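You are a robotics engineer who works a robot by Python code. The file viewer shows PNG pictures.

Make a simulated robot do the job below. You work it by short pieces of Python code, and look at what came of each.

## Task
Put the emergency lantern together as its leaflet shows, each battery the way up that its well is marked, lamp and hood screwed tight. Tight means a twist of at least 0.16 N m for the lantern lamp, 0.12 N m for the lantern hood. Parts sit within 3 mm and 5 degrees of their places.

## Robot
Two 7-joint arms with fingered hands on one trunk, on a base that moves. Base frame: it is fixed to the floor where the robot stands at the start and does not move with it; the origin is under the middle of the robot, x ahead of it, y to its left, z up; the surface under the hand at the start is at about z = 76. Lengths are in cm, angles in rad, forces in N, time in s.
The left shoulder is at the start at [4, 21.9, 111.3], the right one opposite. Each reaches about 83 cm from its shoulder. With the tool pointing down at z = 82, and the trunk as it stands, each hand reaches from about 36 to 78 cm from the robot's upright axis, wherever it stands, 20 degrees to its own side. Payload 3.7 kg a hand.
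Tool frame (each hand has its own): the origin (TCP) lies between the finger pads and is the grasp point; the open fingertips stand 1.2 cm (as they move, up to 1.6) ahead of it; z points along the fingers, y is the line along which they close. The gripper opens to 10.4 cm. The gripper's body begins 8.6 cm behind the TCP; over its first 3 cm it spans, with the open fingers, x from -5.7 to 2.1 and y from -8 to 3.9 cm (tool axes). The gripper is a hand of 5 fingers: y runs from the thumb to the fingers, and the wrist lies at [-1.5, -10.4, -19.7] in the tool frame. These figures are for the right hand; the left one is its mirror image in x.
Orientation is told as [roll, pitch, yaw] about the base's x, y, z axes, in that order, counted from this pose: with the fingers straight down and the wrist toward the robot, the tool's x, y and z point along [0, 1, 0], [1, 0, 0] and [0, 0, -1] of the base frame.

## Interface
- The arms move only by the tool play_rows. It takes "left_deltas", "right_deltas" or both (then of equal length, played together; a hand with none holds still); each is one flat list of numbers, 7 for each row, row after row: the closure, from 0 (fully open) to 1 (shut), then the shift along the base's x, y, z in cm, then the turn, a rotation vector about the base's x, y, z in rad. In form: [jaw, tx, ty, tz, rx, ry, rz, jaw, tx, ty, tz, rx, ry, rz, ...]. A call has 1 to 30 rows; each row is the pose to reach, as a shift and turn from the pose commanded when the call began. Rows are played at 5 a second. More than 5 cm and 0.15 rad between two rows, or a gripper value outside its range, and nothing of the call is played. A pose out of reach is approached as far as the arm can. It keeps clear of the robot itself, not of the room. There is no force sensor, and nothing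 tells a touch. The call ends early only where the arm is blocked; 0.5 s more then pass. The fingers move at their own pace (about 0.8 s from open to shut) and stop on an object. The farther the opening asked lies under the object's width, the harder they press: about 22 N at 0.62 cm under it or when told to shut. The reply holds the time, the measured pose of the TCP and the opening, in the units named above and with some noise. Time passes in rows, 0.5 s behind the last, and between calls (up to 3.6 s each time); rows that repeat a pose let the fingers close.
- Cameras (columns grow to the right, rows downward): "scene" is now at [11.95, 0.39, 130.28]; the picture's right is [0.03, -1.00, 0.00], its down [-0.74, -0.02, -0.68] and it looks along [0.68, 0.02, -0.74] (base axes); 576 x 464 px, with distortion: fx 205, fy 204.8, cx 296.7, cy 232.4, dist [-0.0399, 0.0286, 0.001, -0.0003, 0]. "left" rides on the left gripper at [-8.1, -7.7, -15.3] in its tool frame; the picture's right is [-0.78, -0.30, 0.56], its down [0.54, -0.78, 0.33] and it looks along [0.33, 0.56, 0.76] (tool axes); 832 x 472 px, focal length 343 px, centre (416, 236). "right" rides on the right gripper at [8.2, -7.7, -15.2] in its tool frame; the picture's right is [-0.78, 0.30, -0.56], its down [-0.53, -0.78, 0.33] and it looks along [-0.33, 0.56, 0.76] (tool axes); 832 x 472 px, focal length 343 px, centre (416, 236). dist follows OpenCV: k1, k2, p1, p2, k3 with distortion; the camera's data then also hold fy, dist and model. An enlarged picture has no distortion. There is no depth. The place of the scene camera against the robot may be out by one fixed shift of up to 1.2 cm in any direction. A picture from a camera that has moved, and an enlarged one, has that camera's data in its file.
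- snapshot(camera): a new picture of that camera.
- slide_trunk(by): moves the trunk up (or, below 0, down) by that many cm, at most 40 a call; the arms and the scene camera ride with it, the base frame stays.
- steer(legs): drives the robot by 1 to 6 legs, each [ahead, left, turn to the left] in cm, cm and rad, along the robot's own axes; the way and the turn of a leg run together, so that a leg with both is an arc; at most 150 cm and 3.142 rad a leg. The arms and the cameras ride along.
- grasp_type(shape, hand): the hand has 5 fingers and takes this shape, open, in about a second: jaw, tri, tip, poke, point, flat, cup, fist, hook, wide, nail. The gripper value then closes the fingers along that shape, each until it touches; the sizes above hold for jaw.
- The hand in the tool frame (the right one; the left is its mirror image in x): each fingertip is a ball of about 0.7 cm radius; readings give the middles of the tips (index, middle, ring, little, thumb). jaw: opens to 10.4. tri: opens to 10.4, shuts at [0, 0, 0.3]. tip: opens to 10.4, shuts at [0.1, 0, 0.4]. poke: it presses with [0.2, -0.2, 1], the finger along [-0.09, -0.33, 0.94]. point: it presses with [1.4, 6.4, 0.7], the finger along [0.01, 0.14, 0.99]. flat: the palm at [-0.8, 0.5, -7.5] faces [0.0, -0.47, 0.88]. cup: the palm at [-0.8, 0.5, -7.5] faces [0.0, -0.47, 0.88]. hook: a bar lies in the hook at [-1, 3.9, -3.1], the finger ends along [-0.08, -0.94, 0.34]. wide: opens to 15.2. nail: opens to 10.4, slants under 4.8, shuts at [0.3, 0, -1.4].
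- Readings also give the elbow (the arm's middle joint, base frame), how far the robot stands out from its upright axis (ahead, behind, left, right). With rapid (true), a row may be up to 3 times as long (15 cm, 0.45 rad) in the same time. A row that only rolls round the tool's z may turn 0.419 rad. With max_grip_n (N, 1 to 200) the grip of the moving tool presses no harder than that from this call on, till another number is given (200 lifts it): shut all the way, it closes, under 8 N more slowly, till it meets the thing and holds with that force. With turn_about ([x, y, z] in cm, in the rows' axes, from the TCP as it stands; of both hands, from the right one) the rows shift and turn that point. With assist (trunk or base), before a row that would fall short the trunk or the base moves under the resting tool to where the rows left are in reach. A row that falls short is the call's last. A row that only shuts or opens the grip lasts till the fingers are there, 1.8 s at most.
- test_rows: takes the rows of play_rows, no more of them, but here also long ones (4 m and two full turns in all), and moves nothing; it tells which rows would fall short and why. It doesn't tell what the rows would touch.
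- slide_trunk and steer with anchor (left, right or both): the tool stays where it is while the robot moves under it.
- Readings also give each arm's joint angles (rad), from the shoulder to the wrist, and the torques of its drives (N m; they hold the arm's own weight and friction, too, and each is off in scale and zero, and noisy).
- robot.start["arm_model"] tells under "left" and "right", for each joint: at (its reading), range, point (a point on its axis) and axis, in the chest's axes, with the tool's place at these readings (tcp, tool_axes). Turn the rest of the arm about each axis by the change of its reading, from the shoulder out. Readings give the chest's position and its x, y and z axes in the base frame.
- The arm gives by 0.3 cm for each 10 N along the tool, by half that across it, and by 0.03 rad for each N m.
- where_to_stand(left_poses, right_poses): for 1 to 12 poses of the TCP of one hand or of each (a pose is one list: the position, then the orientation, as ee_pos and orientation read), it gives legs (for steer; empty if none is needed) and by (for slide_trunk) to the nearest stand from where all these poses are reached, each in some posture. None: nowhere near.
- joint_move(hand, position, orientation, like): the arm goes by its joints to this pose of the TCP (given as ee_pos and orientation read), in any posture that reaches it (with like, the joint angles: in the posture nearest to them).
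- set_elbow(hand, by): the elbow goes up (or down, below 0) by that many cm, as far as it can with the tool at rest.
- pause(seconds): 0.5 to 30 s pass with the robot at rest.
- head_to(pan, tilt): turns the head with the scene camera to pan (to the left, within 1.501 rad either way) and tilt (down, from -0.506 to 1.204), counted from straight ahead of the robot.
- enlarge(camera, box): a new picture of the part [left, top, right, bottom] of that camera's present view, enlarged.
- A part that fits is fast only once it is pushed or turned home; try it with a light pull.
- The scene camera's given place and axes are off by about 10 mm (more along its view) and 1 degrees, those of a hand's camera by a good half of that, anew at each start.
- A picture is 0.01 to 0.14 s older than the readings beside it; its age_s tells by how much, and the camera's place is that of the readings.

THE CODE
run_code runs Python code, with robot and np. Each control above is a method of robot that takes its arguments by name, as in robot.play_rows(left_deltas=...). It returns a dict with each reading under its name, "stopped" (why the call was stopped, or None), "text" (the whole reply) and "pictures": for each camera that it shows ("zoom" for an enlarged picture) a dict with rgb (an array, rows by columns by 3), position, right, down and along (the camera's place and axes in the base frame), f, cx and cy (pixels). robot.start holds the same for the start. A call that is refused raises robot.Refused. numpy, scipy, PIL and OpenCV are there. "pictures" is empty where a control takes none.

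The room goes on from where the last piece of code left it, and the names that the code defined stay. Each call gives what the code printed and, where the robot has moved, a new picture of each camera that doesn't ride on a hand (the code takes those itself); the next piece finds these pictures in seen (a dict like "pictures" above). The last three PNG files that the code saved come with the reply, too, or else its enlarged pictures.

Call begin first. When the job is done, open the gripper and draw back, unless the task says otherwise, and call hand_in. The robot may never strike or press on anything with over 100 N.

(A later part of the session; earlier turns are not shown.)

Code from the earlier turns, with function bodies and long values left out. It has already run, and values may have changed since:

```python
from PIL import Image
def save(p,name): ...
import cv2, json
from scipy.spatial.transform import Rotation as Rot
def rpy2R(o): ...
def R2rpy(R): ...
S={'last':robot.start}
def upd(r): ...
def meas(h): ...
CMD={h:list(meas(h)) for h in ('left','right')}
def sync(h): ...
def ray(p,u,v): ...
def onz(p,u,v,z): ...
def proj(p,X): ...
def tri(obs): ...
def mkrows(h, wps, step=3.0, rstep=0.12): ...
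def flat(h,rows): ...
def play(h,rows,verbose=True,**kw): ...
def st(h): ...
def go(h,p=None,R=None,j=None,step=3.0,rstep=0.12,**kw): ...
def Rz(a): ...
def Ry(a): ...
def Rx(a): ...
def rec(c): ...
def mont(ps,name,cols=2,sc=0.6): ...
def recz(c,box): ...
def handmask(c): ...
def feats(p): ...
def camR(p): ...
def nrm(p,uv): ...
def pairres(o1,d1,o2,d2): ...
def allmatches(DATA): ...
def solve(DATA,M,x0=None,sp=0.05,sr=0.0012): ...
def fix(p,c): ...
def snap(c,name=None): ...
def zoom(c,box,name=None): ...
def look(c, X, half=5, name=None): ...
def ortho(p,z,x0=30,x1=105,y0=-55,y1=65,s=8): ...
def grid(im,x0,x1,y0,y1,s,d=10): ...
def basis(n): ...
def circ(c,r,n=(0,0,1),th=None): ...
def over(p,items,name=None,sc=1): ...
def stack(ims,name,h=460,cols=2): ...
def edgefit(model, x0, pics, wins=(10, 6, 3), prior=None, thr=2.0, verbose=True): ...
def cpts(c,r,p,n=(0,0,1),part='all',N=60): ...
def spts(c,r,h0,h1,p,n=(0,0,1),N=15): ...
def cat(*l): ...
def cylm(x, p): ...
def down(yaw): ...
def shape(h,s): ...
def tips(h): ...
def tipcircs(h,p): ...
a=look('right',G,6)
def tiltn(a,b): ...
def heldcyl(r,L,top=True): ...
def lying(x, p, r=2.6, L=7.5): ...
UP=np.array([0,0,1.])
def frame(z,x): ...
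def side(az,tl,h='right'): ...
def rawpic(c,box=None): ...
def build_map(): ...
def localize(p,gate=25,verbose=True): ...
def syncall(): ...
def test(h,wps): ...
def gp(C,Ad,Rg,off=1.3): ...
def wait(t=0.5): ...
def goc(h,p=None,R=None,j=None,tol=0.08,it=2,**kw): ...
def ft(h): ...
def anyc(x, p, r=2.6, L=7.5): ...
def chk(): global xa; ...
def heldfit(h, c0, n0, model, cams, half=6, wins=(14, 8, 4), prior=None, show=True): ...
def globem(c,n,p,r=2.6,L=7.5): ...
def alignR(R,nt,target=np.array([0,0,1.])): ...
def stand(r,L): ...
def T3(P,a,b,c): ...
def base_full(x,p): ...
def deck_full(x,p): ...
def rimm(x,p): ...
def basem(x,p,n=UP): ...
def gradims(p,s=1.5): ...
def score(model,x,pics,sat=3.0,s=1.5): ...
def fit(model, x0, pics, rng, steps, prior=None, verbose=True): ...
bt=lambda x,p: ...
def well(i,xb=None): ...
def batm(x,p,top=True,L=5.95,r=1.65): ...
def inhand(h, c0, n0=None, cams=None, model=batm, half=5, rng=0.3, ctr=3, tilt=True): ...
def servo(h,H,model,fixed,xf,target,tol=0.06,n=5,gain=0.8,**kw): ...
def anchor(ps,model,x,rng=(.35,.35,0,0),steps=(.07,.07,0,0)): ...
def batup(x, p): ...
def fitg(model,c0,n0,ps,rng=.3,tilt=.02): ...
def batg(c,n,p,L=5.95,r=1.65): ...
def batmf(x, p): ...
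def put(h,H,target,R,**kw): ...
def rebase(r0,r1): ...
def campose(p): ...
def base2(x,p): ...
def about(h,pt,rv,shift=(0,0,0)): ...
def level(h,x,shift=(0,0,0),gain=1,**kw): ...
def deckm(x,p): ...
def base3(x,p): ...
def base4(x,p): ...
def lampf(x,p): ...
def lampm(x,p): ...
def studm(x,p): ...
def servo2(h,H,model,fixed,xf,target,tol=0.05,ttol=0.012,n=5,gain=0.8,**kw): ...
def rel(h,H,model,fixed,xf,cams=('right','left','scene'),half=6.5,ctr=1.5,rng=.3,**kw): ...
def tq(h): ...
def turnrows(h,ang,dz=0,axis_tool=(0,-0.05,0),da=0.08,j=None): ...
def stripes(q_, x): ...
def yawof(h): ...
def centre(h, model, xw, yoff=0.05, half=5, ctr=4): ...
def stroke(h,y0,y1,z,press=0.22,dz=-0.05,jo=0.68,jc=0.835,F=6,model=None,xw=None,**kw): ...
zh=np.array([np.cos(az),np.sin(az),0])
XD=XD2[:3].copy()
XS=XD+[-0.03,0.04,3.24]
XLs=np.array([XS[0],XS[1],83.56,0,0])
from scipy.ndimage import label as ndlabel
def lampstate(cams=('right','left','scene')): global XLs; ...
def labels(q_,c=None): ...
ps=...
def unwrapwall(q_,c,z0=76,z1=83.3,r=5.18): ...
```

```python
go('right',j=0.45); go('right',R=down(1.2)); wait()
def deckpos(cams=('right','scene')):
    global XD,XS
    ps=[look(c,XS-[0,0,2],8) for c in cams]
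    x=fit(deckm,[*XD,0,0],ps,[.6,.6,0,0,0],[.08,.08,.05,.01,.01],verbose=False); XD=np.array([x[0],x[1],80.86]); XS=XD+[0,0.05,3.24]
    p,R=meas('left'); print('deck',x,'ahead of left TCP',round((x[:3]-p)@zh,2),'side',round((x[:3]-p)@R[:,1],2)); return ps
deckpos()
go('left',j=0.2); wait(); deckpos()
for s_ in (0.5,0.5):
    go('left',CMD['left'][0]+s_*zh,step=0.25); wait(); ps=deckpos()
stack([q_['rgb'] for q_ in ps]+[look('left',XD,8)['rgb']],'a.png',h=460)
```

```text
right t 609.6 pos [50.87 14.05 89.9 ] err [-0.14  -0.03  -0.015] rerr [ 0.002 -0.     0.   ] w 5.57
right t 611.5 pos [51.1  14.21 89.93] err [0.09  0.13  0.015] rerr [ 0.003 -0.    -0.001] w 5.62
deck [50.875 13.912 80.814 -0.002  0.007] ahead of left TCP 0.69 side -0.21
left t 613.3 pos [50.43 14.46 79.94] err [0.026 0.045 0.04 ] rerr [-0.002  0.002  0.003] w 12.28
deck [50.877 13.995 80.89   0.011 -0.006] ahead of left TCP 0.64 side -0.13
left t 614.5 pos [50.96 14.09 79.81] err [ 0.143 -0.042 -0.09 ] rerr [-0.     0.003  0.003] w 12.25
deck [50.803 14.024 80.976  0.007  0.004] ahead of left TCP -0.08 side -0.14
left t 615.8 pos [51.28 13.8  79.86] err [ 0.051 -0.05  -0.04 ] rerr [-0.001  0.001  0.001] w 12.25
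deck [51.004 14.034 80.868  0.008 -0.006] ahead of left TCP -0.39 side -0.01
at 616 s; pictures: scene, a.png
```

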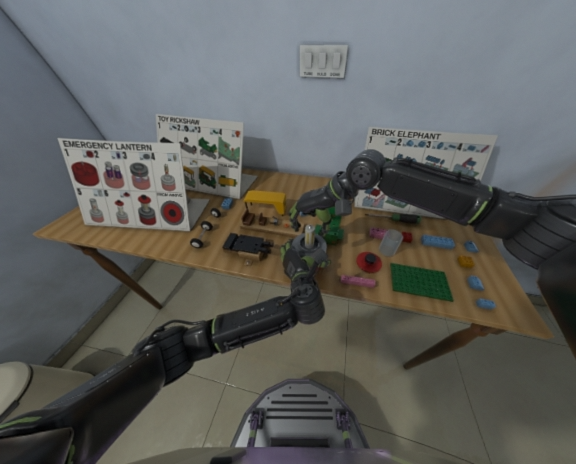

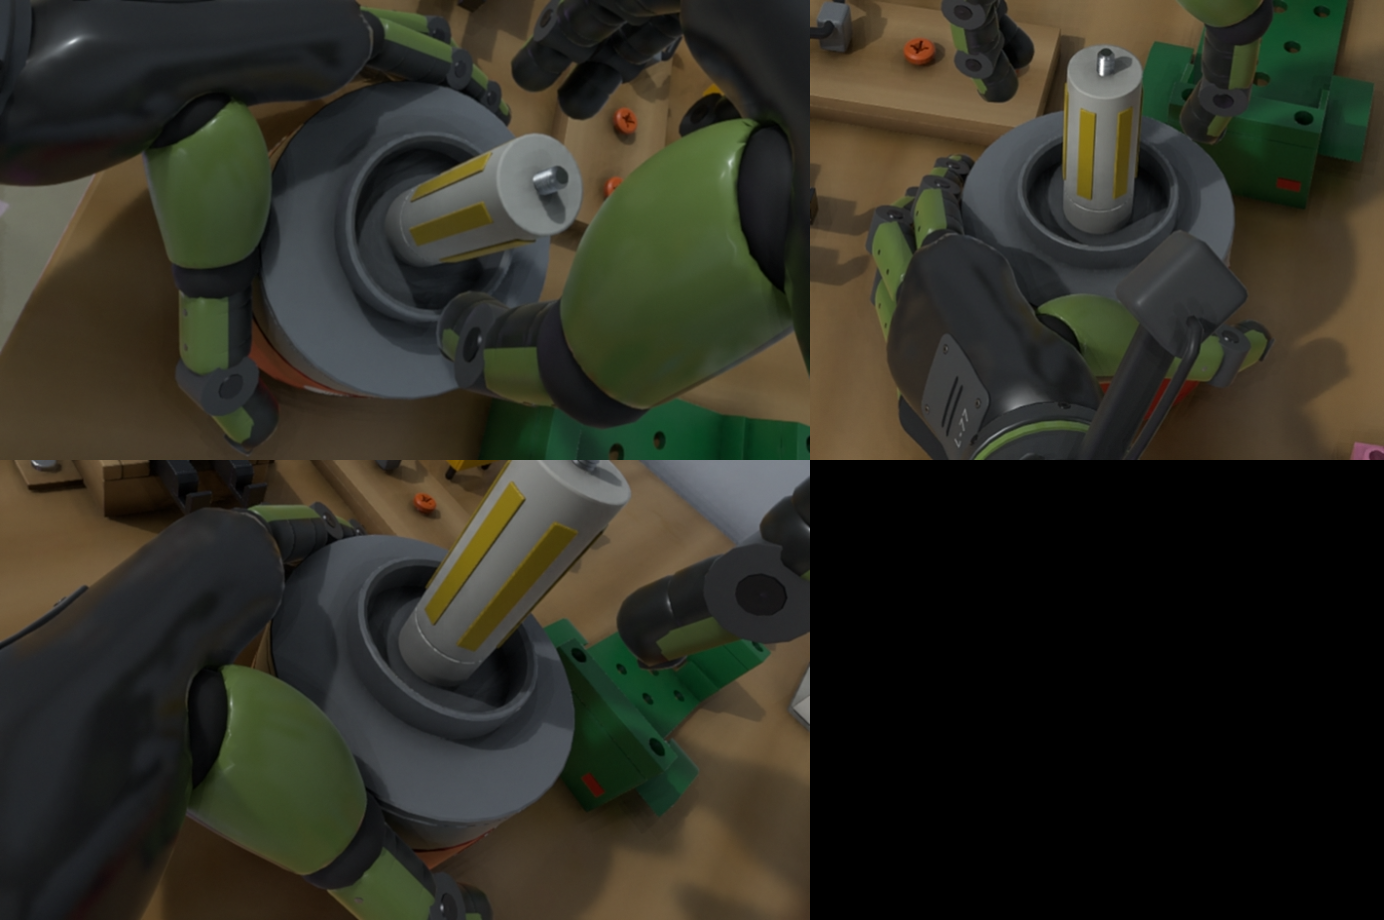

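```python
go('left',j=0.45,max_grip_n=25); wait(1.5); print(S['last']['left_gripper_width'],S['last']['left_fingertips'])
ps=deckpos(); T=tips('left'); print('tip radii',np.linalg.norm(T[:,:2]-XD[:2],axis=1),'z',T[:,2])
wait(4); print(S['last']['left_gripper_width'],S['last']['left_fingertips']); ps=deckpos(); st('left')
stack([q_['rgb'] for q_ in ps]+[look('left',XD,8)['rgb']],'a.png',h=460)
```

```text
left t 617.0 pos [51.19 13.94 79.79] err [-0.039  0.09  -0.11 ] rerr [-0.002  0.003  0.003] w 11.27
10.62 [[-0.59, 6.03, 0.13], [1.11, 5.33, 0.33], [2.76, 5.2, 0.12], [4.27, 5.23, -1.53], [0.04, -6.1, 0.04]]
deck [51.126 13.39  80.888  0.011 -0.007] ahead of left TCP 0.1 side -0.58
tip radii [6.621 5.927 5.948 6.819 5.517] z [80.382 78.809 77.484 77.    79.869]
10.31 [[-0.58, 5.6, 0.27], [1.11, 5.33, 0.33], [2.71, 5.04, 0.08], [4.27, 5.23, -1.53], [0.04, -6.1, 0.04]]
deck [51.171 13.307 80.871  0.004 -0.002] ahead of left TCP 0.16 side -0.61
left t 622.7 pos [51.38 13.9  79.93] err [0.151 0.05  0.03 ] rerr [ 0.    -0.001  0.001] w 10.31
at 623 s; pictures: scene, a.png
```

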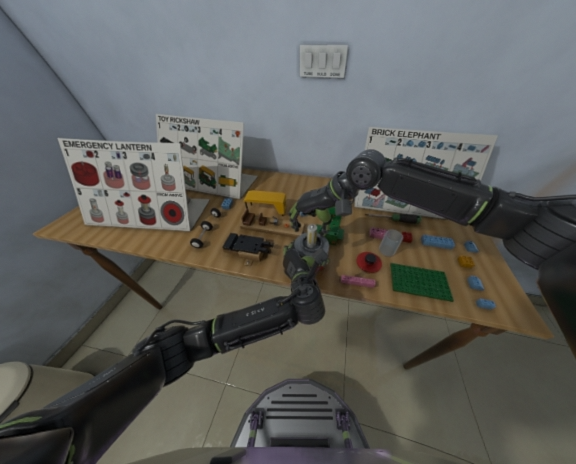

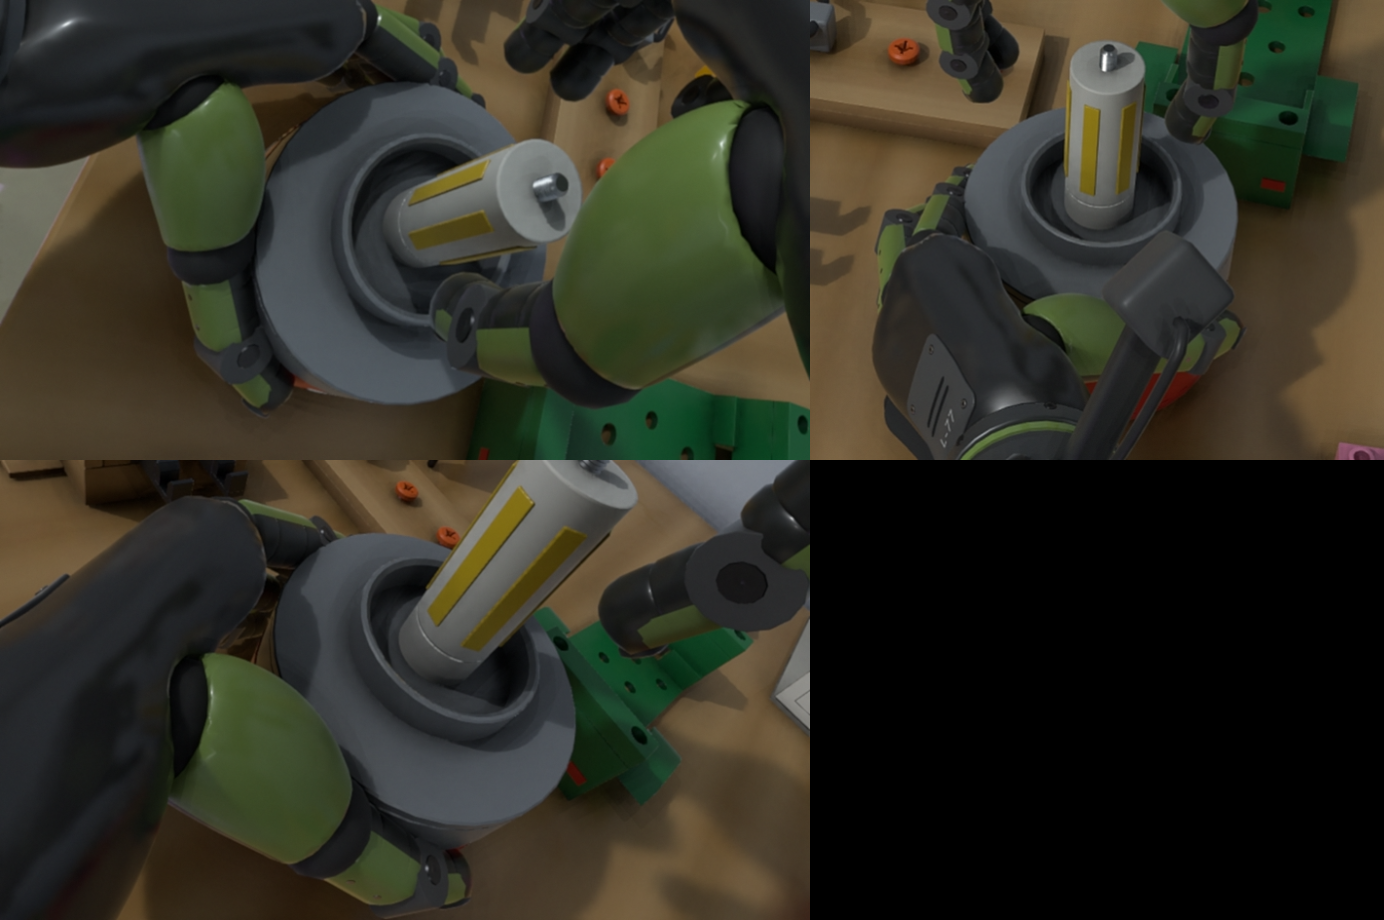

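```python
AM=robot.start['arm_model']
def jac(h,r):
    m=AM[h]; q=np.array(r[h+'_joint angles'])-np.array(m['at']); Rc=np.eye(3); tc=np.zeros(3); P=[];A=[]
    for i in range(7):
        a=Rc@np.array(m['axis'][i]); a/=np.linalg.norm(a); p=Rc@np.array(m['point'][i])+tc; P.append(p);A.append(a)
        Q=Rot.from_rotvec(a*q[i]).as_matrix(); Rc=Q@Rc; tc=Q@(tc-p)+p
    tcp=Rc@np.array(m['tcp'])+tc; Cx=np.array(r['chest axes']).T
    J=np.array([np.r_[Cx@np.cross(a,(tcp-p)/100),Cx@a] for p,a in zip(P,A)])  # 7x6, tau = J w
    return J,Cx@tcp+np.array(r['chest position'])
J,t=jac('right',S['last']); print(t,meas('right')[0]); print(J)
def wrench(h,r,dt):
    J,_=jac(h,r); sg=np.array([.7,.7,.5,.4,.08,.08,.03]); pr=np.array([15,15,15,.2,.2,2.])
    A=np.vstack([J/sg[:,None],np.diag(1/pr)]); w=np.linalg.lstsq(A,np.r_[dt/sg,np.zeros(6)],rcond=None)[0]
    return w,np.sqrt(np.linalg.inv(A.T@A)[5,5])
def tqavg(h,n=4): return np.mean([wait()[h+'_joint torques'] for _ in range(n)],0)
XLs=np.array([XS[0],XS[1],83.35,0,0])
go('right',[XS[0]+.1,XS[1]+.05,89.9],down(1.2),0.6); wait()
d,x=centre('right',lampm,XLs); go('right',CMD['right'][0]+d,j=0.66); print(d)
def sweep(h,y0,y1,n,cb=None):
    out=[]
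    for i in range(n):
        r=play(h,turnrows(h,(y1-y0)/n,da=0.06),verbose=False); t=tqavg(h); out.append((S['last'],t))
        if r['stopped']: break
        if cb and cb(i,out): break
    return out
play('right',turnrows('right',1.7-1.2,axis_tool=(0,0,0)),verbose=False); PC=CMD['right'][0].copy()
BL=sweep('right',1.7,0.5,6)
for r,t in BL: print(t)
print(np.std([wait()['right_joint torques'] for _ in range(6)],0))
```

```text
[50.861 14.061 90.05 ] [51.07 14.19 89.92]
[[ 0.224 -0.001  0.468 -0.    -1.    -0.002]
 [ 0.189 -0.497 -0.029 -0.15   0.002 -0.989]
 [ 0.144  0.127  0.41   0.835 -0.535 -0.127]
 [-0.321  0.206  0.049  0.081 -0.109  0.991]
 [-0.174  0.103  0.032  0.515  0.855  0.052]
 [ 0.112  0.165  0.101  0.853 -0.507 -0.122]
 [-0.028  0.024  0.009  0.221  0.564 -0.796]]
right t 623.4 pos [51.13 13.57 89.91] err [-0.141  0.163  0.01 ] rerr [ 0.006 -0.001  0.   ] w 4.67
right t 624.8 pos [51.26 13.52 89.81] err [-0.072  0.115 -0.09 ] rerr [ 0.003  0.002 -0.002] w 3.28
[ 0.06  -0.002 -0.   ]
[16.005 -0.408  6.168  1.238  0.55   0.537 -0.045]
[15.645 -0.24   6.433  1.29   0.39   0.67  -0.055]
[15.262 -0.168  6.522  1.173  0.165  0.718 -0.042]
[15.14  -0.365  6.407  0.78  -0.07   0.723 -0.045]
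[14.963 -0.718  6.4    0.76  -0.315  0.63  -0.035]
[14.975 -0.465  6.458  0.765 -0.452  0.475 -0.062]
[0.078 0.13  0.209 0.164 0.026 0.011 0.026]
at 650 s; pictures: scene, 1263_zoom.png
```

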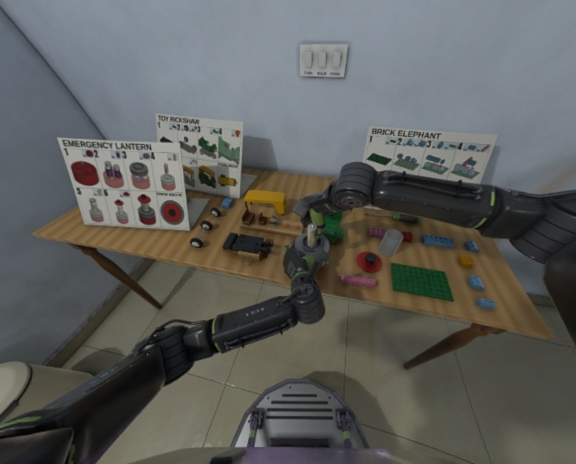

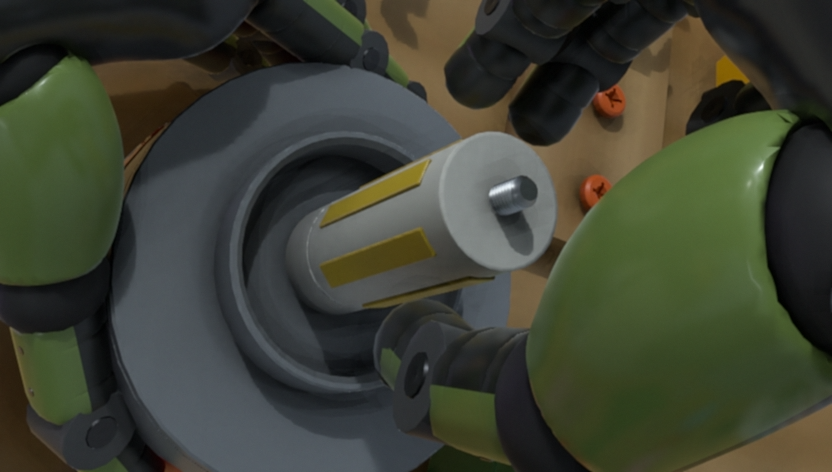

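```python
go('right',PC,down(0.5),verbose=False); play('right',turnrows('right',1.2,axis_tool=(0,0,0),da=0.15),verbose=False); wait()
d,x=centre('right',lampm,XLs); go('right',CMD['right'][0]+d,verbose=False); print(d)
def strip1(c='left'):
    q_=look(c,XS+[0,0,3],5.5); x=fit(lampm,XLs,[q_],[.3,.3,0,0,0],[.05,.05,0,0,0],verbose=False); return stripes(q_,x)
print('start',strip1())
go('right',j=0.835,max_grip_n=12,verbose=False); wait(0.8); print('gripped',strip1())
def cb(i,out):
    r,t=out[-1]; w,sg=wrench('right',r,t-BL[i][1]); print(i,'dtau',t-BL[i][1],'F',w[:3],'Mz %.3f +- %.3f'%(w[5],sg),'w',r['right_gripper_width'],strip1()); return abs(w[5])>0.36
LD=sweep('right',1.7,0.5,6,cb)
go('right',j=0.66,verbose=False); wait(); ps=lampstate()
Image.fromarray(unwrapwall(ps[0],XD)).save('a.png'); stack([q_['rgb'] for q_ in ps],'b.png',h=380,cols=3); snap('scene','c.png');
```

```text
[ 0.011  0.042 -0.   ]
start [(156, 24), (-144, 25)]
gripped [(156, 23), (-145, 24)]
0 dtau [ 0.585 -1.552  0.825 -0.125  0.222  0.763  0.075] F [1.655 3.256 0.523] Mz -0.056 +- 0.108 w 2.04 [(158, 22), (-144, 25)]
1 dtau [ 0.828 -1.15   0.882 -0.235  0.23   0.722  0.198] F [1.312 2.75  1.049] Mz -0.156 +- 0.107 w 2.1 [(154, 24), (-145, 25)]
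2 dtau [ 1.078  0.155  0.472 -1.285 -0.605  0.52   0.01 ] F [ 3.939  0.959 -0.17 ] Mz -0.126 +- 0.105 w 2.07 [(154, 23), (-147, 25)]
3 dtau [ 0.865  0.652  0.622 -1.725 -0.692  0.157 -0.042] F [ 4.035 -0.394  0.117] Mz -0.042 +- 0.101 w 2.11 [(151, 23), (-151, 23)]
4 dtau [ 0.727  1.627  0.328 -1.4   -0.43  -0.305  0.05 ] F [ 1.868 -2.232  0.869] Mz -0.126 +- 0.098 w 2.12 [(154, 23), (-147, 24)]
5 dtau [ 0.238  2.537 -0.63  -1.677 -0.598 -1.133 -0.043] F [ 1.455 -4.83  -0.155] Mz -0.231 +- 0.096 w 2.05 [(152, 23), (-151, 23)]
  shifts  right [-0.49 -0.29] 0.60 left [-0.65 -0.16] 0.60 scene [-0.53 -0.29] 0.56
GAP 0.24 xy [-0.049  0.101] tilt [-0.008 -0.003] [[(154, 20)], [(152, 22), (-148, 23)], [(156, 22), (-144, 23)]] labels ['', '', ''] Lw 9.76
at 677 s; pictures: scene, a.png, b.png, c.png
```

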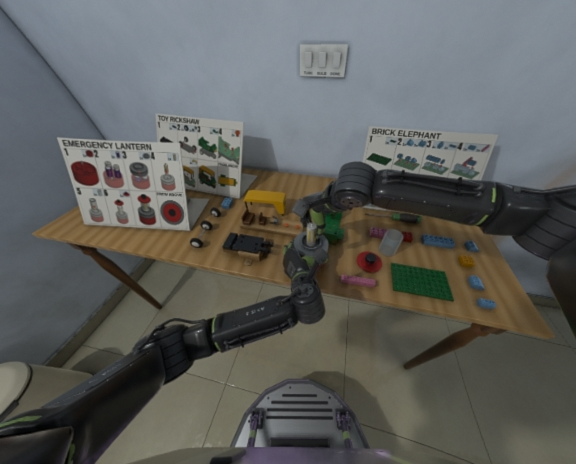

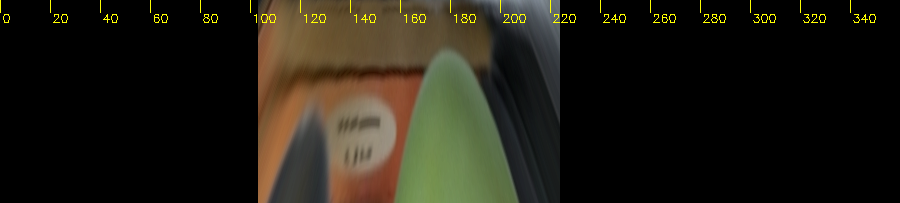

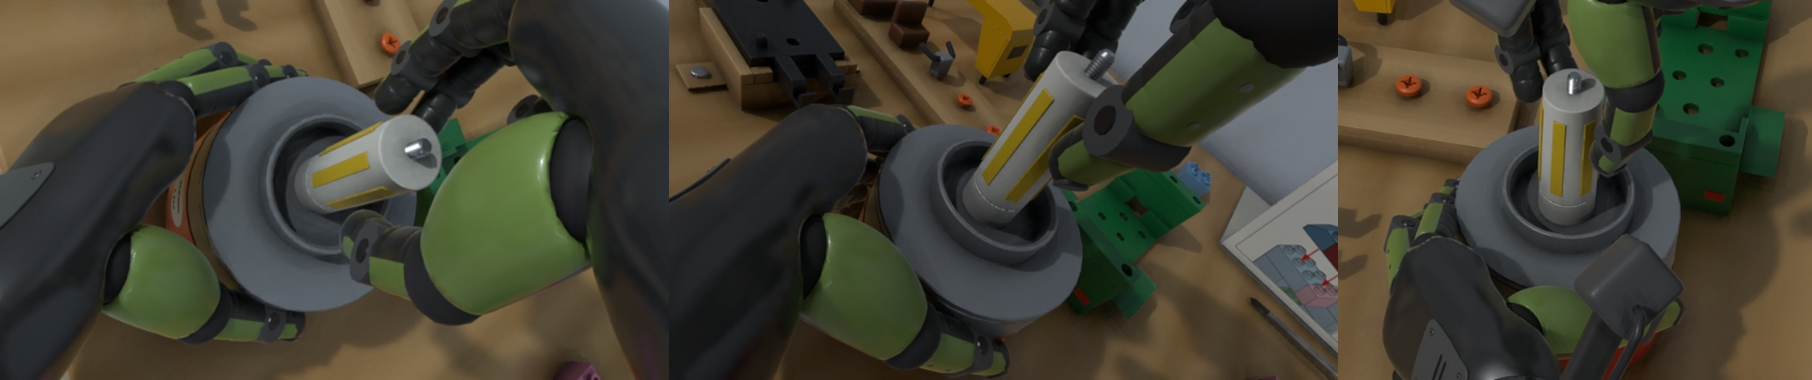

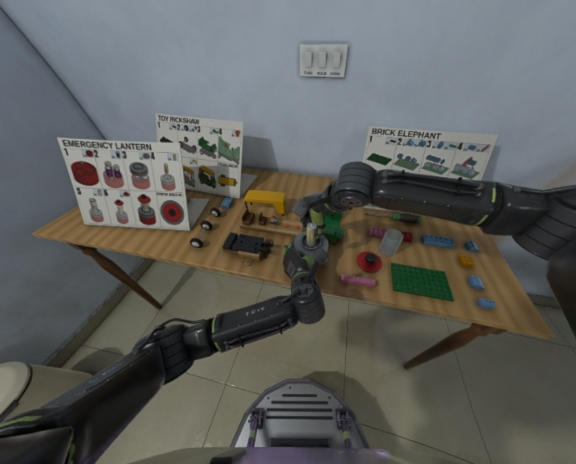

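```python
go('right',j=0.5); go('right',CMD['right'][0]+[0,0,4],step=1); go('right',[50,0,97],down(1.1))
go('left',CMD['left'][0]+[-1.6,0.9,0],step=0.3); go('left',j=0.2); wait()
XD=XD+[-1.1,1.15,0]; XS=XD+[0,0.05,3.24]
ps=deckpos(('right','left','scene'))
def deck_in(x,p):
    c=np.array(x[:3]); n=UP
    return cat(cpts(c+n*2.4,5.17,p,n,part='far',N=80),cpts(c+n*3.49,2.96,p,n,N=60),cpts(c+n*3.49,2.69,p,n,N=60),cpts(c+n*2.4,2.96,p,n,part='near',N=60))
ps=[look(c,XS+[0,0,2.5],6) for c in ('right','left','scene')]
pa=anchor(ps,deck_in,XD,rng=(.3,.3,0),steps=(.05,.05,0))
xd=fit(deck_in,XD,pa,[0,0,.2],[.04,.04,.04]); xl_=fit(lampm,[XS[0],XS[1],83.35,0,0],pa,[.1,.1,.3,0,0],[.04,.04,.04,.01,.01]); print('gap',xl_[2]-xd[2]-2.4)
stack([over(q_,[lampm(xl_,q_)[0],deck_in(xd,q_)[0]]) for q_ in pa]+[look('left',XS-[0,0,.5],2.0)['rgb']],'a.png',h=472)
```

```text
right t 677.4 pos [51.4  13.48 89.92] err [0.007 0.059 0.02 ] rerr [-0.006  0.003  0.002] w 5.11
right t 678.7 pos [51.38 13.42 93.73] err [-0.013 -0.001 -0.17 ] rerr [-0.006  0.003  0.002] w 5.12
right t 680.2 pos [49.97  0.16 96.92] err [-0.03  0.16 -0.08] rerr [-0.    -0.005  0.006] w 5.12
left t 681.9 pos [49.65 14.76 79.89] err [ 0.021  0.01  -0.01 ] rerr [ 0.001 -0.     0.   ] w 9.76
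left t 683.4 pos [49.64 14.81 79.89] err [ 0.011  0.06  -0.01 ] rerr [-0.001  0.001  0.002] w 12.18
deck [50.128 14.478 80.88  -0.001  0.005] ahead of left TCP 0.58 side 0.01
  shifts  right [-0.04 -0.09] 0.75 left [0.01 0.02] 0.76 scene [-0.   -0.09] 0.79
fit [50.128 14.478 80.86 ] score 0.764
fit [50.074 14.466 83.427  0.003 -0.002] score 0.917
gap 0.16749498998573253
at 684 s; pictures: scene, a.png
```

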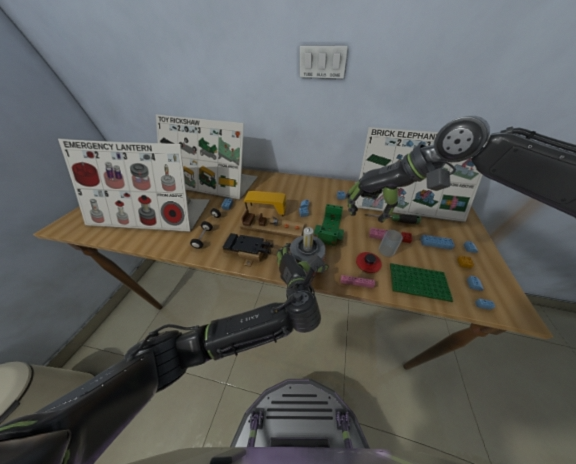

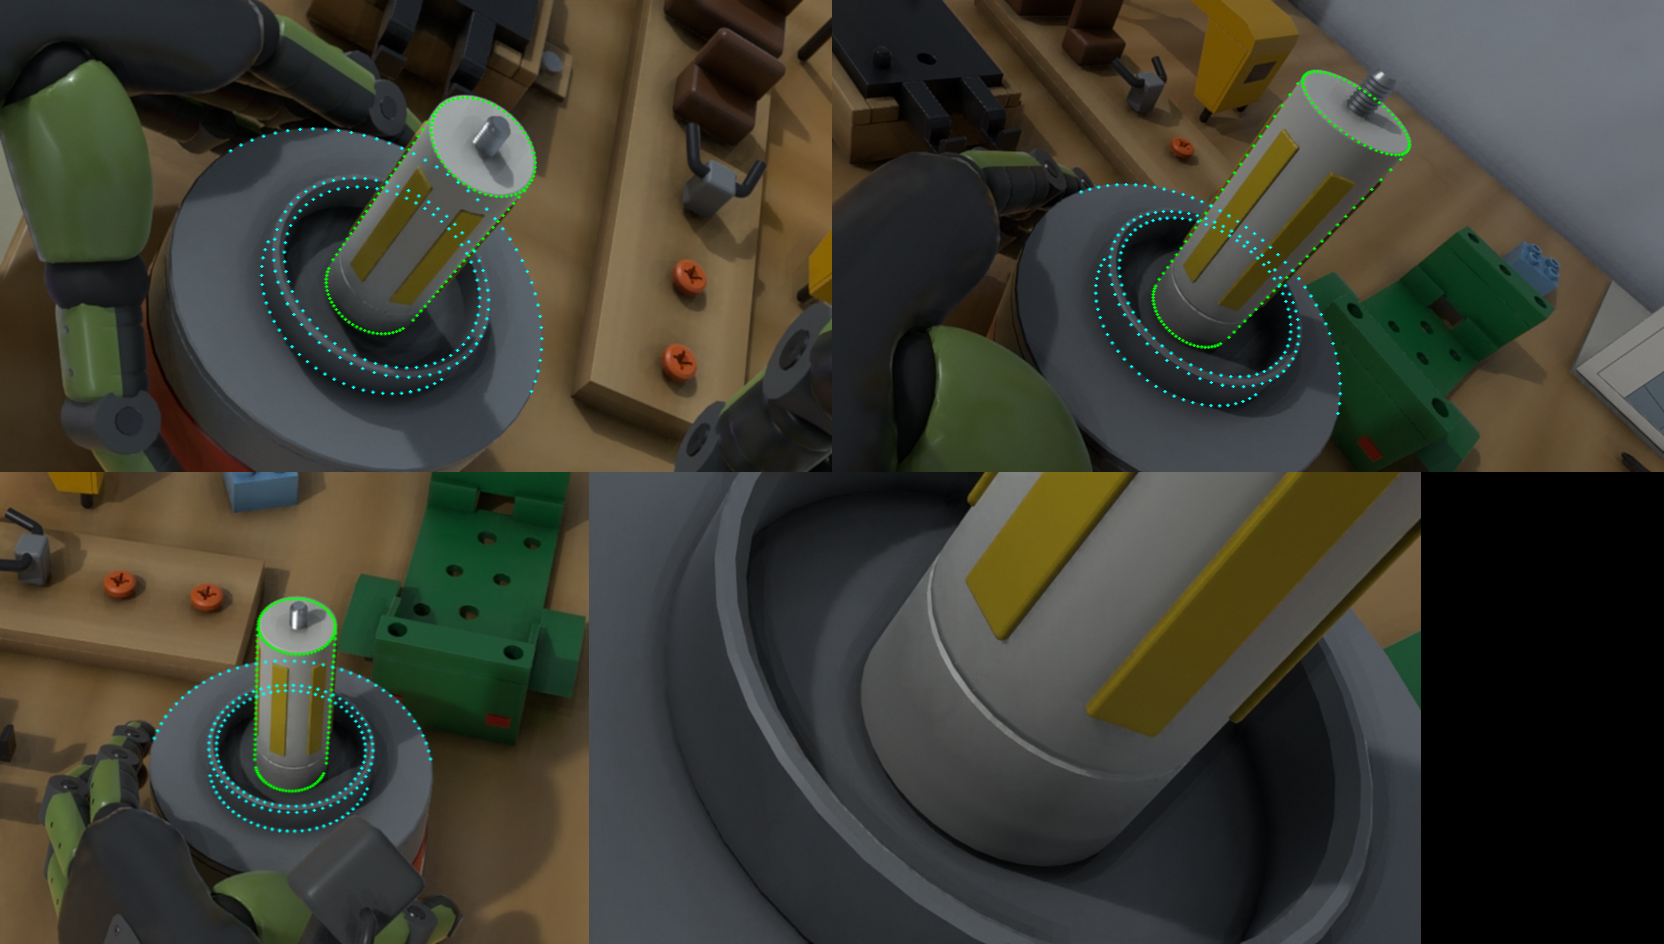

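```python
def reseat(F=25):
    p,R=meas('left'); ahead=(XD-p)@zh; sd=(XD-p)@R[:,1]
    go('left',j=0.2,verbose=False); go('left',CMD['left'][0]+(ahead+0.3)*zh+(sd+0.35)*CMD['left'][1][:,1],step=0.3,verbose=False)
    go('left',j=0.45,max_grip_n=F,verbose=False); wait(2.0); print('left',S['last']['left_gripper_width'],np.array(S['last']['left_fingertips'])[:,1])
go('right',[XS[0],XS[1],95],down(1.2),0.5); go('right',[XS[0]+.1,XS[1]-.1,89.9],step=1)
reseat(); deckpos()
XLs=np.array([XS[0],XS[1],83.42,0,0])
def tighten(F,y0=1.7,y1=0.5,da=0.12,jc=0.87,z=89.9):
    go('right',[XS[0]+.1,XS[1]+.05,z],j=0.62,verbose=False)
    play('right',turnrows('right',y0-yawof('right'),axis_tool=(0,0,0),da=0.15),verbose=False); wait()
    d,x=centre('right',lampm,XLs); go('right',CMD['right'][0]+d,verbose=False); s0_=strip1()
    go('right',j=jc,max_grip_n=F,verbose=False); wait(0.5); w0=S['last']['right_gripper_width']
    r=play('right',turnrows('right',y1-y0,-0.1,da=da),verbose=False); t=np.array(r['right_joint torques']); w,sg=wrench('right',r,t-BL[-1][1])
    t2=tqavg('right',2); w2,_=wrench('right',r,t2-BL[-1][1])
    print('corr',d,'w',w0,r['right_gripper_width'],'dtau',t-BL[-1][1],'wrench',w,'later Mz %.3f'%w2[5]); 
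    go('right',j=0.62,verbose=False); wait(); print('stripes',s0_,'->',strip1(),'Lw',S['last']['left_gripper_width'])
tighten(200)
ps=deckpos(('right','left','scene'))
Image.fromarray(unwrapwall(ps[0],XD)).save('a.png'); stack([q_['rgb'] for q_ in ps],'b.png',h=380,cols=3); snap('scene','c.png');
```

```text
right t 685.4 pos [50.2  14.73 94.8 ] err [ 0.072  0.202 -0.2  ] rerr [-0.005  0.001 -0.001] w 5.13
right t 686.9 pos [50.22 14.53 89.68] err [-0.008  0.102 -0.22 ] rerr [-0.003  0.    -0.001] w 5.13
left 9.52 [ 5.79  5.26  5.1   4.89 -5.95]
deck [50.737 14.095 80.847 -0.007  0.006] ahead of left TCP 0.59 side -0.26
corr [-0.298  0.003 -0.   ] w 1.74 1.56 dtau [ 0.815  2.565 -0.858 -1.445 -0.558 -1.495 -0.138] wrench [ 0.261 -6.429  0.979 -0.138 -0.081 -0.234] later Mz -0.078
stripes [(157, 23), (-145, 24)] -> [(147, 23), (-156, 23)] Lw 9.21
deck [50.735 13.926 80.8   -0.003 -0.007] ahead of left TCP 0.56 side -0.54
at 701 s; pictures: scene, a.png, b.png, c.png
```

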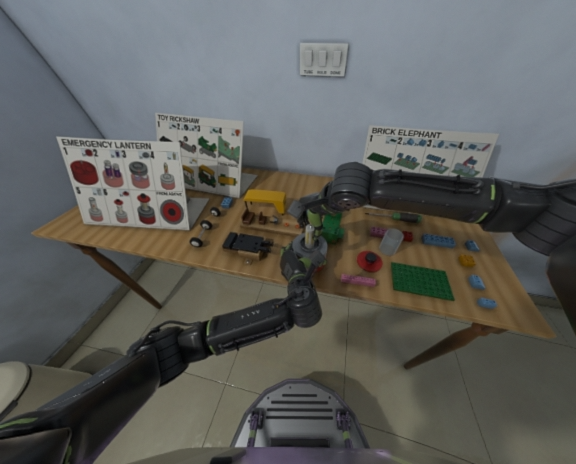

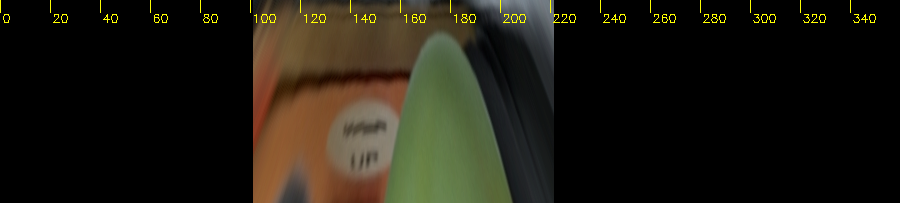

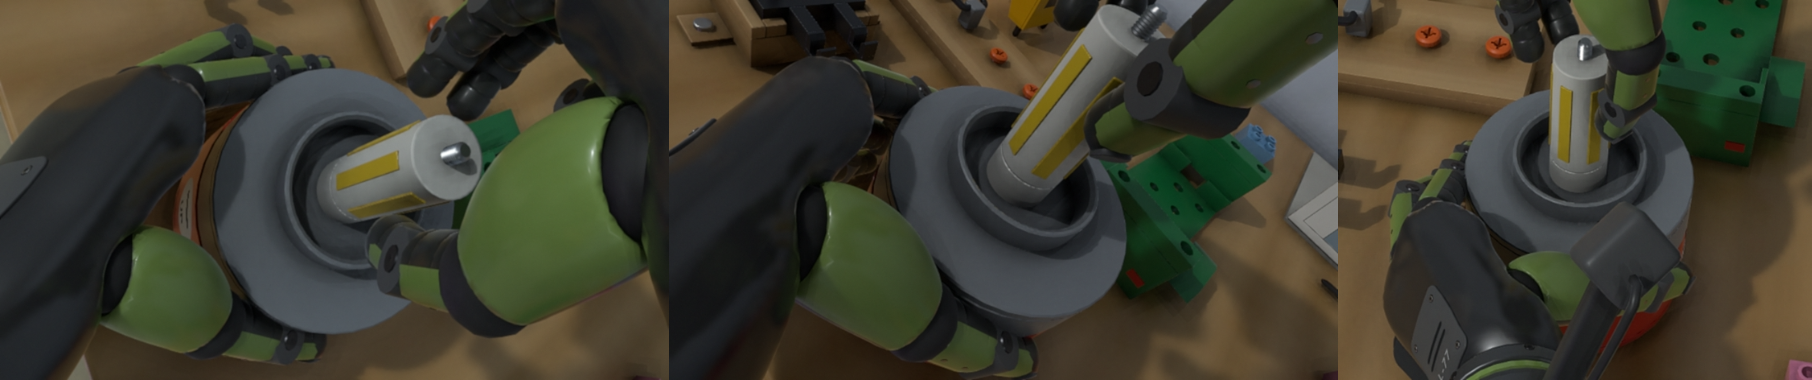

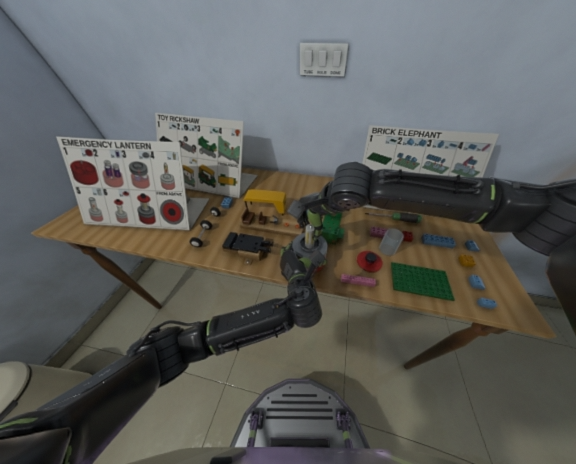

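```python
XLs=np.array([XS[0],XS[1],83.42,0,0])
tighten(200,1.1,0.5)
ps=deckpos(('right','left','scene'))
Image.fromarray(unwrapwall(ps[0],XD)).save('a.png'); stack([q_['rgb'] for q_ in ps],'b.png',h=380,cols=3); snap('scene','c.png');
```

```text
corr [-0.177 -0.054 -0.   ] w 1.74 1.7 dtau [-0.205  1.195  0.052 -1.705 -0.367 -0.245  0.143] wrench [ 3.074 -0.685 -1.171  0.057  0.119 -0.171] later Mz -0.266
stripes [(147, 23), (-154, 24)] -> [(148, 23), (-154, 24)] Lw 9.29
deck [50.668 13.859 80.91  -0.012  0.009] ahead of left TCP 0.61 side -0.52
at 711 s; pictures: scene, a.png, b.png, c.png
```

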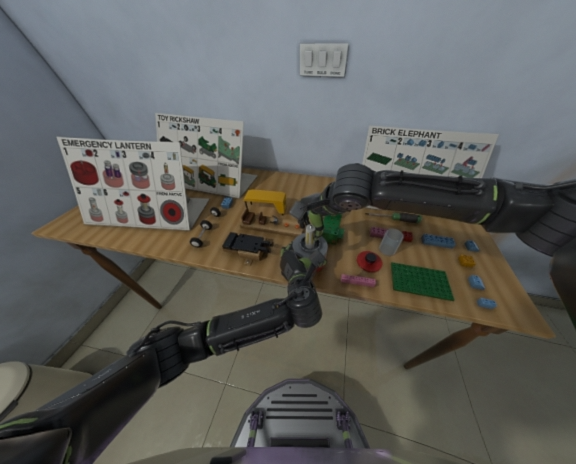

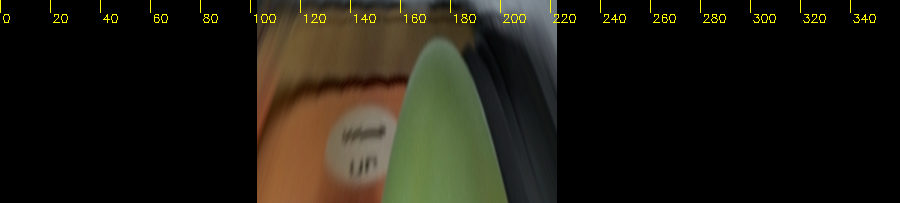

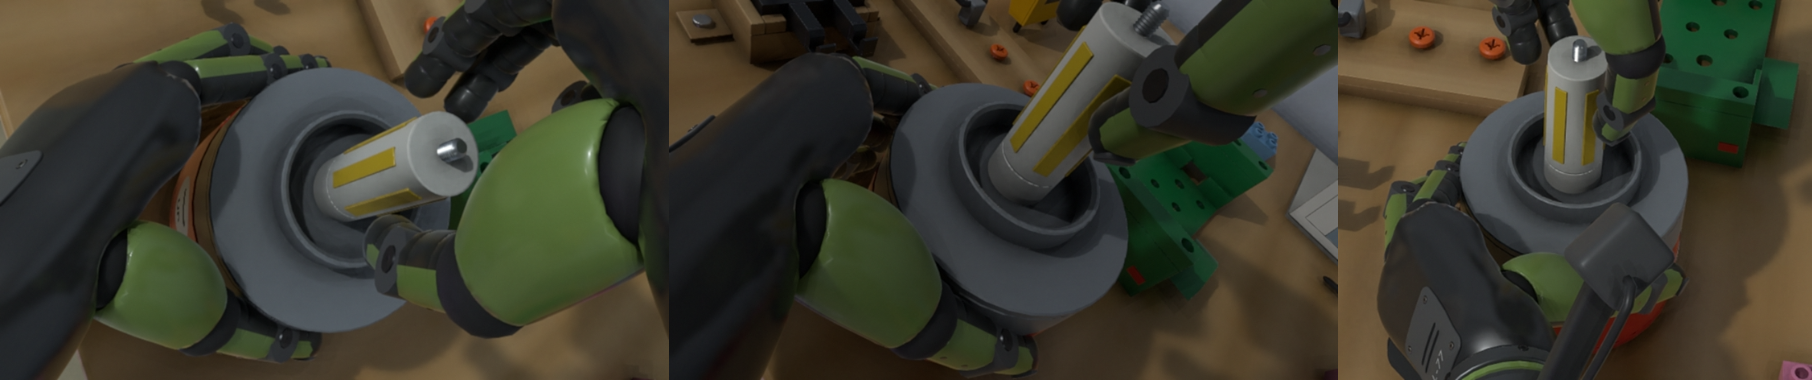

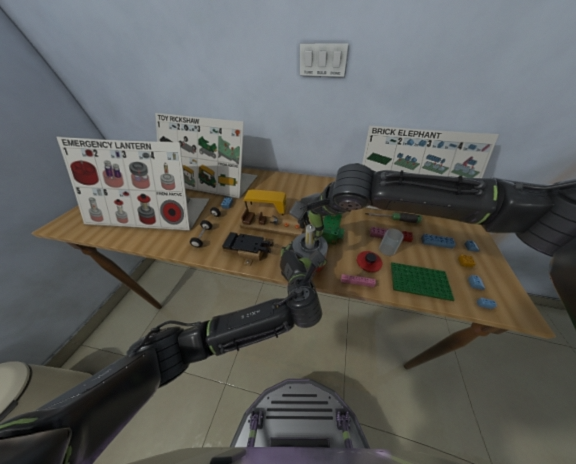

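```python
def slide(F,dz=1.3):
    go('right',[XS[0]+.0,XS[1]+.05,90.3],j=0.62,verbose=False); go('right',CMD['right'][0]+[0,0,-0.2],verbose=False); wait()
    d,x=centre('right',lampm,XLs); go('right',CMD['right'][0]+d,verbose=False); p0=CMD['right'][0].copy()
    go('right',p0+[0,0,-dz],step=0.3,verbose=False); b=tqavg('right',3); zb=meas('right')[0][2]
    go('right',p0+[0,0,0.3],verbose=False); go('right',p0,verbose=False)
    go('right',j=0.87,max_grip_n=F,verbose=False); wait(1)
    r=go('right',p0+[0,0,-dz],step=0.3,verbose=False)
    for k_ in range(3):
        w,_=wrench('right',r,np.array(r['right_joint torques'])-b); print(F,'force',w[:3],'z lag',round(r['right_ee_pos'][2]-zb,2),'w',r['right_gripper_width']); r=wait(0.5 if k_==0 else 2)
    go('right',j=0.62,verbose=False); go('right',p0,verbose=False)
slide(6); slide(10)
```

```text
6 force [ 0.314  0.765 -8.915] z lag 0.53 w 2.22
6 force [-0.966 -0.049 -7.806] z lag 0.5 w 2.22
6 force [-0.424  0.346 -7.527] z lag 0.48 w 2.22
10 force [  2.468   2.073 -15.001] z lag 0.94 w 2.02
10 force [  2.226   1.763 -14.212] z lag 0.9 w 2.02
10 force [  1.727   1.405 -13.77 ] z lag 0.7 w 1.98
at 743 s; pictures: scene, 1452_zoom.png, 1472_zoom.png
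```

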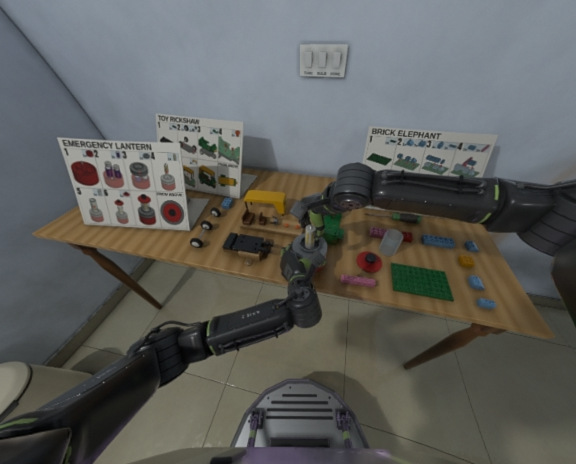

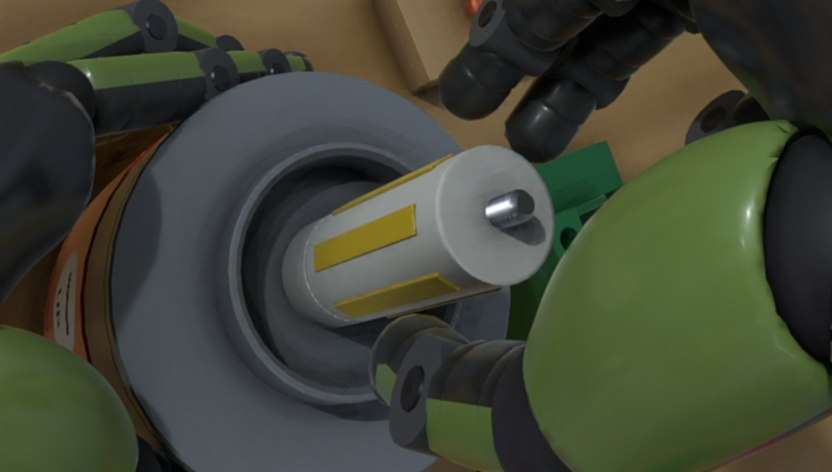

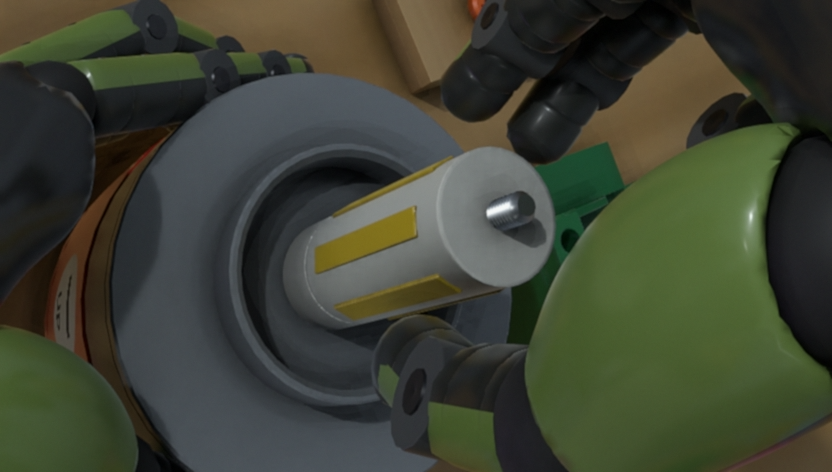

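```python
go('right',j=0.5); go('right',CMD['right'][0]+[0,0,5],step=1)
go('left',j=0.17); go('left',CMD['left'][0]-1.0*zh,step=0.5)
RG=down(0.5)
go('right',[52,0,96],RG,0.3); go('right',[54.9,-12.35,92]); go('right',[54.9,-12.35,87],step=1.5); wait()
def globes(x,p):
    n=tiltn(x[3],x[4]) if len(x)>3 else UP; c=np.array(x[:3])
    return cat(spts(c,2.6,0.3,7.2,p,n,N=25),cpts(c,2.6,p,n,'near',60),cpts(c+n*7.5,2.6,p,n,'far',60),cpts(c+n*7.5,2.4,p,n,'near',30),cpts(c+n*7.5,2.6,p,n,'near',30))
ps=[look(c,[54.9,-12.35,80],6) for c in ('right','scene')]
xg=fit(globes,[54.9,-12.35,76.0],ps,[.4,.4,0],[.06,.06,.06]); d,x=centre('right',globes,xg,yoff=0.15,half=6); print(d,x)
stack([over(q_,[globes(xg,q_)[0]]) for q_ in ps],'a.png',h=460)
```

```text
right t 744.1 pos [50.67 14.   89.91] err [-0.064  0.197 -0.19 ] rerr [-0.002  0.001 -0.002] w 5.11
right t 745.6 pos [50.76 13.8  95.05] err [ 0.026 -0.003 -0.05 ] rerr [-0.002  0.001 -0.002] w 5.11
left t 747.2 pos [50.52 14.54 79.82] err [ 0.109 -0.015 -0.08 ] rerr [-0.002  0.003  0.001] w 12.59
left t 748.1 pos [49.56 15.16 79.88] err [-0.025  0.041 -0.02 ] rerr [-0.     0.002  0.003] w 12.62
right t 749.6 pos [52.05  0.11 95.95] err [ 0.05  0.11 -0.05] rerr [-0.     0.002 -0.002] w 7.08
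right t 751.2 pos [ 54.92 -12.11  91.84] err [ 0.02  0.24 -0.16] rerr [ 0.     0.001 -0.002] w 7.08
right t 753.0 pos [ 54.8  -12.24  86.92] err [-0.1   0.11 -0.08] rerr [-0.     0.002 -0.002] w 7.08
fit [ 54.792 -12.472  76.063] score 0.807
[-0.018 -0.204 -0.   ] [ 54.79  -12.496  76.063]
at 754 s; pictures: scene, a.png
```

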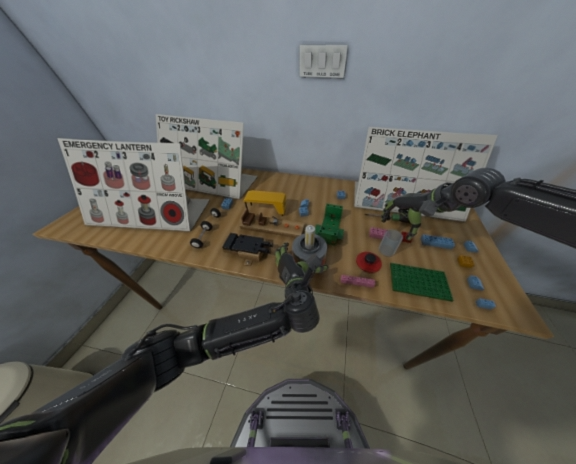

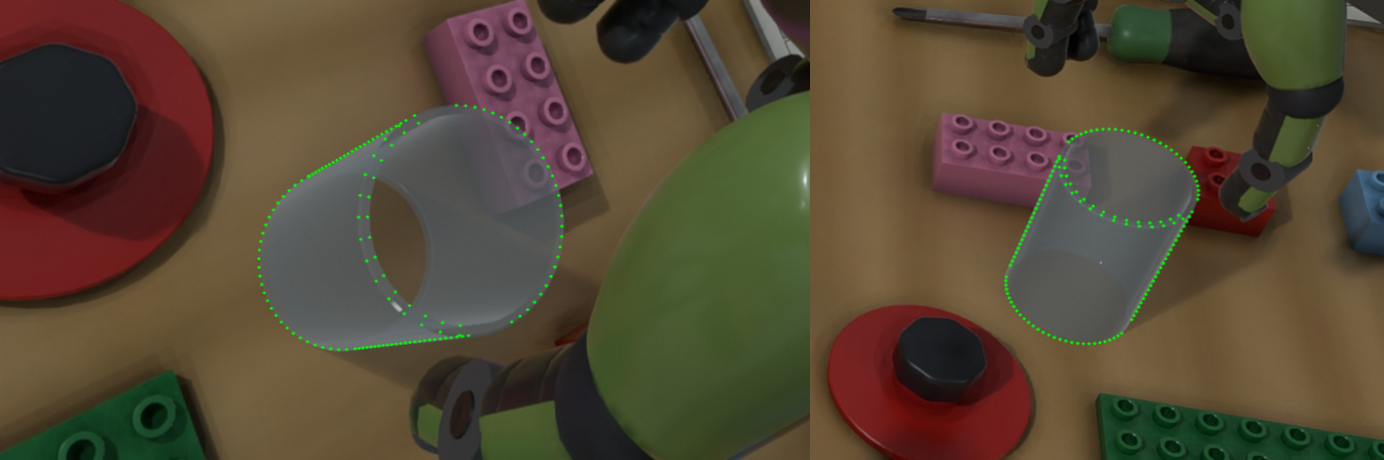

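```python
go('right',CMD['right'][0]+d); t=CMD['right'][0].copy(); t[2]=82.3; go('right',t,step=1); wait()
go('right',j=0.553,max_grip_n=4); wait(1); ft('right')
an=look('right',[54.8,-12.5,83.36],6)
go('right',CMD['right'][0]+[0,0,0.5],step=0.2); wait()
HG=(np.array([0,-.15,6.3]),None)
for i in range(3):
    HG,ps,im=inhand('right',*HG,model=globes,half=6,ctr=3.7,cams=('right','scene')); wait(5); ft('right')
stack([a['rgb'],an['rgb']]+im,'a.png',h=460)
```

```text
right t 754.0 pos [ 54.86 -12.32  86.93] err [-0.022  0.234 -0.07 ] rerr [-0.     0.002 -0.002] w 7.08
right t 755.3 pos [ 54.85 -12.5   82.13] err [-0.032  0.054 -0.17 ] rerr [-0.     0.002 -0.002] w 7.08
right t 756.9 pos [ 54.81 -12.51  82.18] err [-0.072  0.044 -0.12 ] rerr [-0.     0.002 -0.002] w 4.78
t 757.9 w 4.8 [[0.89, 3.11, 0.4], [-0.9, 3.03, 0.38], [0.04, -3.2, 0.28]]
right t 759.0 pos [ 54.82 -12.38  82.68] err [-0.062  0.174 -0.12 ] rerr [-0.     0.002 -0.002] w 4.8
world [ 54.817 -12.22   76.565  -0.002  -0.021] tool [0.127 0.081 6.145] [-0.016 -0.014 -1.   ] score 0.76
t 764.5 w 4.78 [[0.89, 3.11, 0.4], [-0.9, 3.03, 0.38], [0.04, -3.2, 0.28]]
world [ 54.864 -12.221  76.585  -0.01   -0.013] tool [0.099 0.131 6.125] [-0.005 -0.017 -1.   ] score 0.75
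t 769.5 w 4.78 [[0.89, 3.11, 0.4], [-0.9, 3.03, 0.38], [0.04, -3.2, 0.28]]
world [ 54.863 -12.225  76.582  -0.009  -0.013] tool [0.096 0.128 6.127] [-0.006 -0.016 -1.   ] score 0.75
t 774.5 w 4.78 [[0.89, 3.11, 0.4], [-0.9, 3.03, 0.38], [0.04, -3.2, 0.28]]
at 774 s; pictures: scene, a.png
```

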